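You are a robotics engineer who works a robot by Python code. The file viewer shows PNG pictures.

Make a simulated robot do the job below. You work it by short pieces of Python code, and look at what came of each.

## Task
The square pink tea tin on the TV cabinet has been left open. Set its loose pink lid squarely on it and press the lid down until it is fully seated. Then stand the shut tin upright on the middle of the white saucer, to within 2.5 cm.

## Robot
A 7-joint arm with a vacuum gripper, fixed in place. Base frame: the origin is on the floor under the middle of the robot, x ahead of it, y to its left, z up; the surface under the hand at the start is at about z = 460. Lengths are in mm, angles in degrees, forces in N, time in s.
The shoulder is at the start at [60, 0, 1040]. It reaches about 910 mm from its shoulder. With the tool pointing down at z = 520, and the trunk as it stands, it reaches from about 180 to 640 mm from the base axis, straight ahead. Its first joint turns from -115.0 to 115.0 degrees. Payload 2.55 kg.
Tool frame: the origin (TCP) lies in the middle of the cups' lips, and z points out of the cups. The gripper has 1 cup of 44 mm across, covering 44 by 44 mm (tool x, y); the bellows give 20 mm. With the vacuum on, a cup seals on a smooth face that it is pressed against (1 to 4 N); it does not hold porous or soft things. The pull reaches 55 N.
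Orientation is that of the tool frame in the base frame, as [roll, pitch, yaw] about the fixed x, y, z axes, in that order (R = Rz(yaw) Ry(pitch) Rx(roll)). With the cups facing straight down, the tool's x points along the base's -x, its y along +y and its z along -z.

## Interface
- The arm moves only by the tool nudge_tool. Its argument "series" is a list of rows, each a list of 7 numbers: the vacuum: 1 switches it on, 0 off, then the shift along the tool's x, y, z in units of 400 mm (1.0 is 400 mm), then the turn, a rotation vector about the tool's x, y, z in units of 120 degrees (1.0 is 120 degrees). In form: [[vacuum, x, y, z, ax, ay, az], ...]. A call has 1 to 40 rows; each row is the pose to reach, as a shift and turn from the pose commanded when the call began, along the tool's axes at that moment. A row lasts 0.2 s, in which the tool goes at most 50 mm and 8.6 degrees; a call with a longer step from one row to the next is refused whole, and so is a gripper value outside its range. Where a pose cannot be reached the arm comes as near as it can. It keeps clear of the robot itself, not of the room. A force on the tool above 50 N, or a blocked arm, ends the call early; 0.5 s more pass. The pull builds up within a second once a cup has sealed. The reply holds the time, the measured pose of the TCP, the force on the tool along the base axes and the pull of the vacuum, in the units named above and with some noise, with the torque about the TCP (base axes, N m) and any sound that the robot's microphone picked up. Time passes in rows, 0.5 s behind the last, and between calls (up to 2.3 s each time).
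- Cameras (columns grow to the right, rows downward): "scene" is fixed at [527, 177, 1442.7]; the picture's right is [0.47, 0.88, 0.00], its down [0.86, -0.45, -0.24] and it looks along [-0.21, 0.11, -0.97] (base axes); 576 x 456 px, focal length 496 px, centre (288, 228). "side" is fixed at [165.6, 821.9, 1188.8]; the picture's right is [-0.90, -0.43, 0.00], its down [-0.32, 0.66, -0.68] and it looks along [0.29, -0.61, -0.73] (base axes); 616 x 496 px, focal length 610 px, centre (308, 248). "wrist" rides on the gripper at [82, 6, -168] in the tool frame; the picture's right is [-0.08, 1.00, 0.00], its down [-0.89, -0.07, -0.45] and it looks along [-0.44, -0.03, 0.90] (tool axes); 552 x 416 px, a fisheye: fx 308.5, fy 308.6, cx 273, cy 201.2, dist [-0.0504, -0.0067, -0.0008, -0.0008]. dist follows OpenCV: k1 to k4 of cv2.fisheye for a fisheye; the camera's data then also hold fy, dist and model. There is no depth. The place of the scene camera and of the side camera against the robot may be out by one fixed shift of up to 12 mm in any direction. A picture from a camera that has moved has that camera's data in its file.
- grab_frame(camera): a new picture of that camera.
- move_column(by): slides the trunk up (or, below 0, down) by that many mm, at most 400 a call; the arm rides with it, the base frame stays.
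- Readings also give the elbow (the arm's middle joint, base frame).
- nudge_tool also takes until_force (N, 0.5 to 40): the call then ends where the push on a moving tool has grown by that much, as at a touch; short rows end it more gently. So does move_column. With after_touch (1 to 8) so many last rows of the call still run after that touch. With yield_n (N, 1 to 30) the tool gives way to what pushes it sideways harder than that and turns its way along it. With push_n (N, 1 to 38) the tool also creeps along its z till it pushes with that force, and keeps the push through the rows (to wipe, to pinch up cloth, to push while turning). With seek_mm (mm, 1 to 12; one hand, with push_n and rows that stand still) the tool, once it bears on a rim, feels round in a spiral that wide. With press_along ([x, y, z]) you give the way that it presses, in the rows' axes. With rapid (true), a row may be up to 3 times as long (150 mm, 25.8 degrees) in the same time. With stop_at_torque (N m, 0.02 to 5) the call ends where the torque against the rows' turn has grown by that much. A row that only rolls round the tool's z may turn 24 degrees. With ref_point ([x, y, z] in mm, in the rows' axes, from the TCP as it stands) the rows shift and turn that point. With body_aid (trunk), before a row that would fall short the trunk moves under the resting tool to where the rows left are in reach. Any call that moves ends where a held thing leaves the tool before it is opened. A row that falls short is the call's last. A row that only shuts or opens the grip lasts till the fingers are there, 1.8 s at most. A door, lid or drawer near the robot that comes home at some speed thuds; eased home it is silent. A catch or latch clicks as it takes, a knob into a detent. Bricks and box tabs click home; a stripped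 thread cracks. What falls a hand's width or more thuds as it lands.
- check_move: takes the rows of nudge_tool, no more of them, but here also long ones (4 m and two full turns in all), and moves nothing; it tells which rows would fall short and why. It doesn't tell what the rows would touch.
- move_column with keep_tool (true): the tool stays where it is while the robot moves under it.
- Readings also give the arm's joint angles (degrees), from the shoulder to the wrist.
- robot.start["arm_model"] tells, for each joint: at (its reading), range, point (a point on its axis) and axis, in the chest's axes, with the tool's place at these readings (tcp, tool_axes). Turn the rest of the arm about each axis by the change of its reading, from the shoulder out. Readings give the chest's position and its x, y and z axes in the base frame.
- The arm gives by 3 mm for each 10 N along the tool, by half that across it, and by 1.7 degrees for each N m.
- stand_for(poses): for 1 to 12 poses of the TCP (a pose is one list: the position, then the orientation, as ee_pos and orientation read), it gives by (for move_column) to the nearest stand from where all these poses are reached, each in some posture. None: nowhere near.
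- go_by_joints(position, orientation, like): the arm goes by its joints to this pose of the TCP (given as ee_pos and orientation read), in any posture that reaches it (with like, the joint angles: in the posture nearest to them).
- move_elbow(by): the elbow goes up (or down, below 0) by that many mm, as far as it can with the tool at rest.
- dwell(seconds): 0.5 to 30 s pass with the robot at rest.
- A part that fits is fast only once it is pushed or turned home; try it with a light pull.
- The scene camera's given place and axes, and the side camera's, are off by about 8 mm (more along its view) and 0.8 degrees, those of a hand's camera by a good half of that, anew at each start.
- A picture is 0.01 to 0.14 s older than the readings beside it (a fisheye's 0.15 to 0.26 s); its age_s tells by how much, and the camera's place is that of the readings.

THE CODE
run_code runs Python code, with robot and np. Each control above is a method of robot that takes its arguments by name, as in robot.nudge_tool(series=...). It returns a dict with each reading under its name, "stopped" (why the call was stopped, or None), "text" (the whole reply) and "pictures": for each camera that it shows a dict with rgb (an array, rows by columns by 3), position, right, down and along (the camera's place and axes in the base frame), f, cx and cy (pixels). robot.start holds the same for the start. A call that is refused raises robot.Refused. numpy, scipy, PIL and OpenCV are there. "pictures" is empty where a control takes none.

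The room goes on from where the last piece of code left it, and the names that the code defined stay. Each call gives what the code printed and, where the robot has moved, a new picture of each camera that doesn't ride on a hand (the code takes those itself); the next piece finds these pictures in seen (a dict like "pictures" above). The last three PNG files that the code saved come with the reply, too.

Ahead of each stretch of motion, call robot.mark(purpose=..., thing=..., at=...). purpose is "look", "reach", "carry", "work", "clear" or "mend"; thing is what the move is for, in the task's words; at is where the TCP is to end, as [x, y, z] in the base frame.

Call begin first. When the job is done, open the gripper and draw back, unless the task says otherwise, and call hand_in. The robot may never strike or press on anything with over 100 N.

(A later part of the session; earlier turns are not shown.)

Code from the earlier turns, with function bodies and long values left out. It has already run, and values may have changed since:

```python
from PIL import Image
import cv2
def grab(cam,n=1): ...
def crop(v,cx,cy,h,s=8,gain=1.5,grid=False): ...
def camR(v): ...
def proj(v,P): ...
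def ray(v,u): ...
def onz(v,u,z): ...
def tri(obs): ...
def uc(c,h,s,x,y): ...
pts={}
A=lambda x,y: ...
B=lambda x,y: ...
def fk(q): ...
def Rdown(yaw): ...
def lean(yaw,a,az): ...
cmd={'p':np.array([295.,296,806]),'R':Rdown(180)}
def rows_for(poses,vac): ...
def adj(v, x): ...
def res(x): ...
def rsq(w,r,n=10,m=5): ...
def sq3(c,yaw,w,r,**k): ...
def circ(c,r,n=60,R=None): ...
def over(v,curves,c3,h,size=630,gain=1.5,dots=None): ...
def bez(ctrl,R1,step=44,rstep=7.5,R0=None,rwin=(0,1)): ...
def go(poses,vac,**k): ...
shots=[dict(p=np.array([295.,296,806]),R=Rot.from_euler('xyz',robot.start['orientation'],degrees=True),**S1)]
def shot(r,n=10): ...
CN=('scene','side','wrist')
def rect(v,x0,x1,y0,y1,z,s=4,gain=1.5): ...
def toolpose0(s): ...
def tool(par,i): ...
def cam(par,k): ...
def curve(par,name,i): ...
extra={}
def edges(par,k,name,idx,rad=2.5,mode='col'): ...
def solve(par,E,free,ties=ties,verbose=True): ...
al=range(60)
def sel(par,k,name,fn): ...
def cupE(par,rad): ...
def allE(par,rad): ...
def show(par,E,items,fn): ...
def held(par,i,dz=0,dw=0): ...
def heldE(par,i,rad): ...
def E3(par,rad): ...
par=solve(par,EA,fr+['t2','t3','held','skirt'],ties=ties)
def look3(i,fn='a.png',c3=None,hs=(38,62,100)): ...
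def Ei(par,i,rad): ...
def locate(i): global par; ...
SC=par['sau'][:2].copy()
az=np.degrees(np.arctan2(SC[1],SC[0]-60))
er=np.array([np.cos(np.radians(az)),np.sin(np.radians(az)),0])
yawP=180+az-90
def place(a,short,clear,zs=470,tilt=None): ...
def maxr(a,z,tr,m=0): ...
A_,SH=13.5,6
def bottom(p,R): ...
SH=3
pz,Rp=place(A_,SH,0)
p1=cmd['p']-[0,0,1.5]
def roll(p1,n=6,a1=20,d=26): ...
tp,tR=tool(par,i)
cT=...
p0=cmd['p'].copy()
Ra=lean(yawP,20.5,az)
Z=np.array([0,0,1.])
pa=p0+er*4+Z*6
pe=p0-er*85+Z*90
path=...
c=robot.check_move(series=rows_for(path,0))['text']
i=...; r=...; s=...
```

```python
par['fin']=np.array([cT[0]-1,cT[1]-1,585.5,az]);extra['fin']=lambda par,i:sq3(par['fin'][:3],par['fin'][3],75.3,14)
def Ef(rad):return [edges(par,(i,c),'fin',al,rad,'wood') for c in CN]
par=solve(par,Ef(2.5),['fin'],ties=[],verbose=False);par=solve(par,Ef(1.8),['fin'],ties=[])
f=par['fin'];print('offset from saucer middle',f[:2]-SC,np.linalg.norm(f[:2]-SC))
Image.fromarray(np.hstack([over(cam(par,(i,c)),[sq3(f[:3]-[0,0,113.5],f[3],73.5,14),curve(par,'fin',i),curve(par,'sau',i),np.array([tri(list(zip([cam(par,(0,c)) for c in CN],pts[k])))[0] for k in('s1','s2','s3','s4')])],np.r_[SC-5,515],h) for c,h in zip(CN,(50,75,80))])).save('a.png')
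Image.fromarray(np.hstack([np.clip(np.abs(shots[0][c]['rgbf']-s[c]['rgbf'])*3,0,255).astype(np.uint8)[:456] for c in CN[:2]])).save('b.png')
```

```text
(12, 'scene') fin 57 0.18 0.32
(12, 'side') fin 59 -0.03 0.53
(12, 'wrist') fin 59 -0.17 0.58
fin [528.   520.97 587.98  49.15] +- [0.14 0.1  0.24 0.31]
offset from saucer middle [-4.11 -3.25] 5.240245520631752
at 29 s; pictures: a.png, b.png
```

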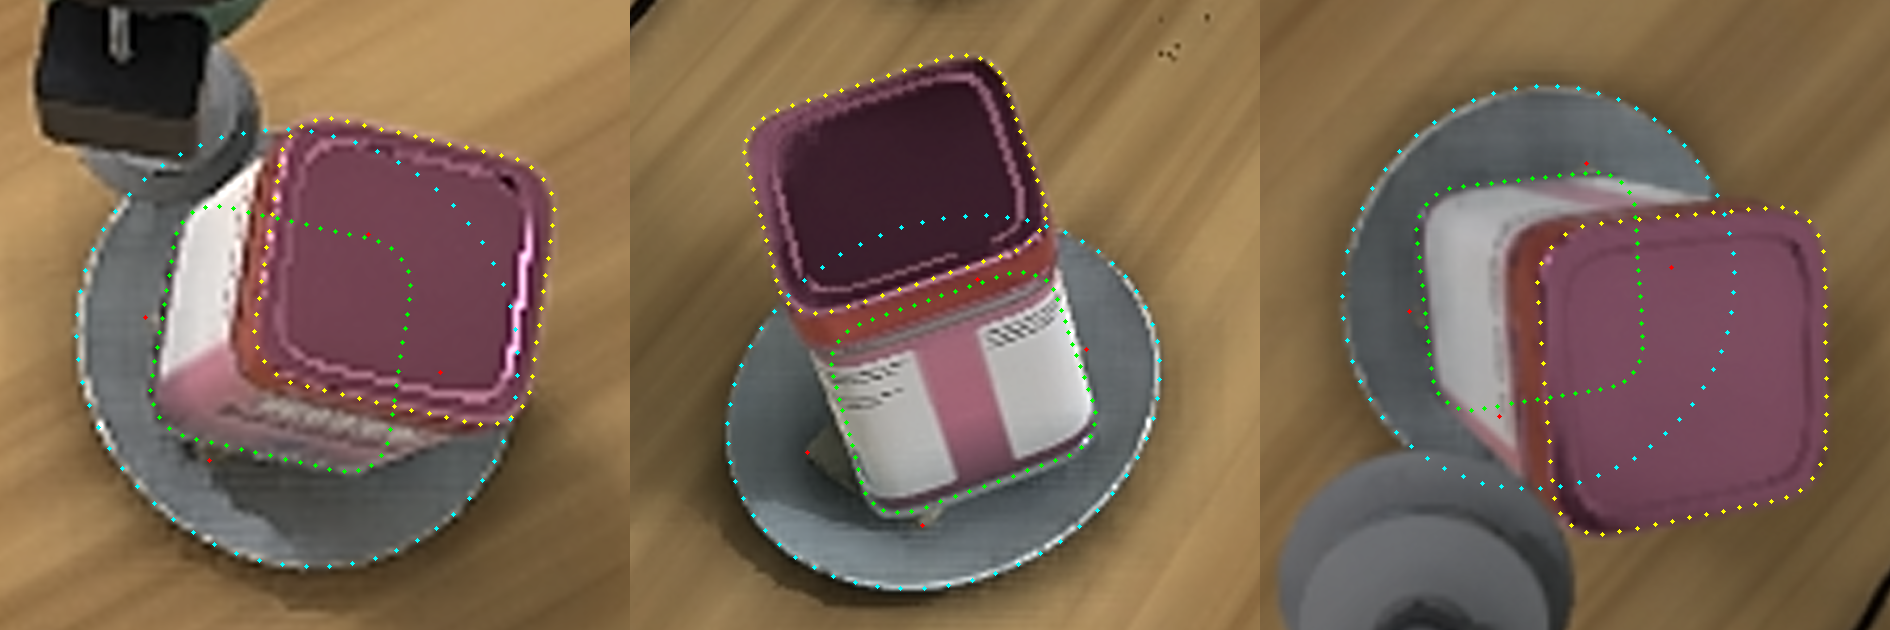

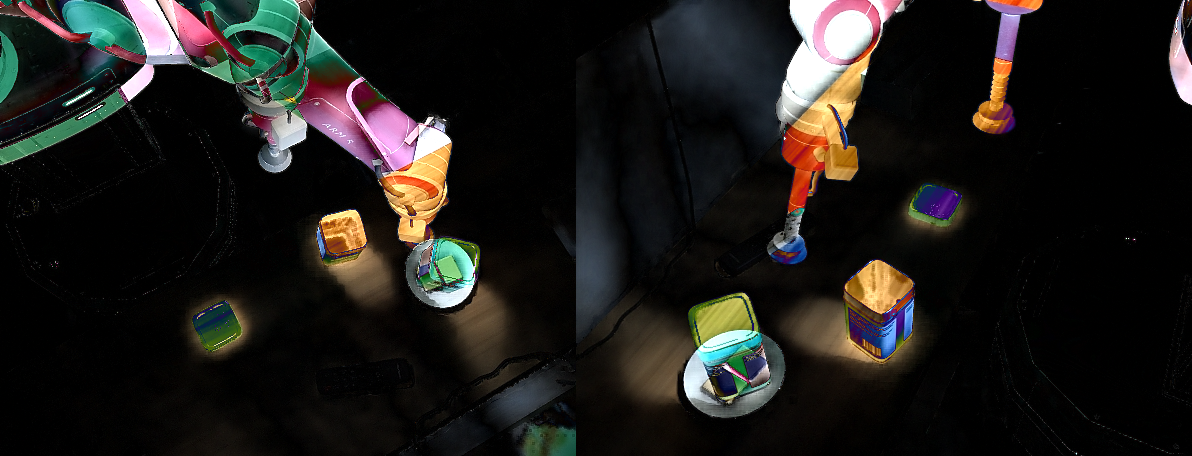

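```python
def face(v,top,nyaw,s=6):
    n=np.array([np.cos(np.radians(nyaw)),np.sin(np.radians(nyaw)),0]);t=np.array([-n[1],n[0],0])
    zz,tt=np.meshgrid(np.arange(10,-125,-1/s),np.arange(-36,36,1/s),indexing='ij')
    Pw=top+n*37.3+tt.reshape(-1,1)*t+zz.reshape(-1,1)*Z;u=proj(v,Pw).astype(np.float32)
    im=np.clip(cv2.remap(v['rgbf'],u[:,0].reshape(zz.shape),u[:,1].reshape(zz.shape),cv2.INTER_CUBIC)*1.6,0,255).astype(np.uint8)
    im[::5*s,::6]=(0,255,0);return im
Image.fromarray(np.hstack([face(cam(par,(6,'side')),np.array([390.3,378.9,574.3]),75.4),face(cam(par,(7,'side')),np.array([389.6,377.9,595.6]),75.4),face(cam(par,(i,'side')),f[:3],f[3]+90),face(cam(par,(0,'side')),np.array([389.3,378.7,574.3]),75.4)])).save('a.png')
```

```text
at 29 s; pictures: a.png
```

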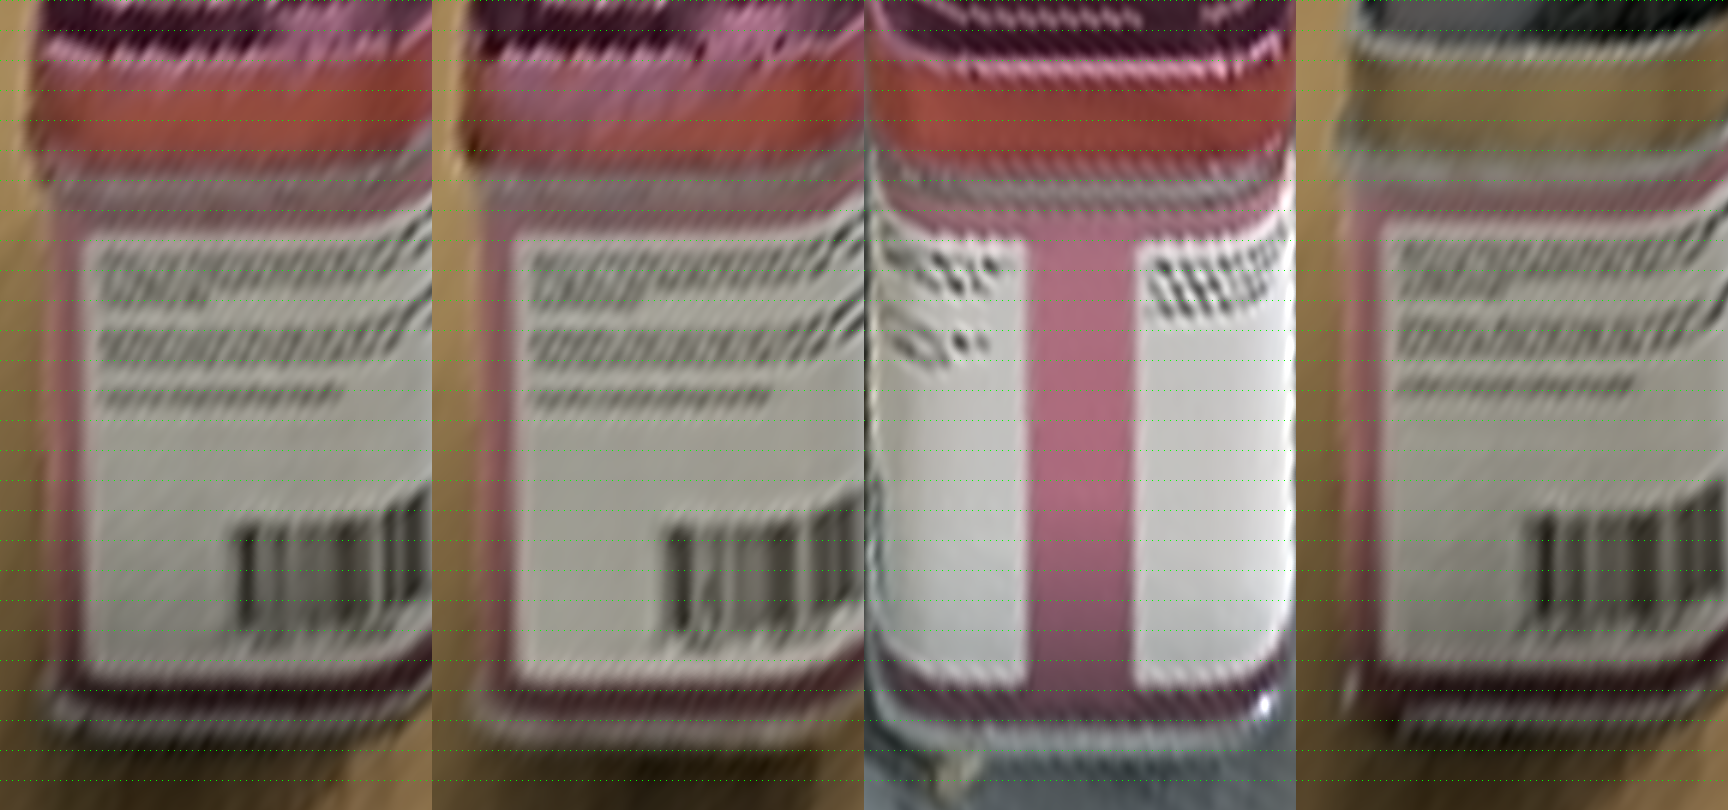

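Request:
hand_in()

```text
Handed in.
```

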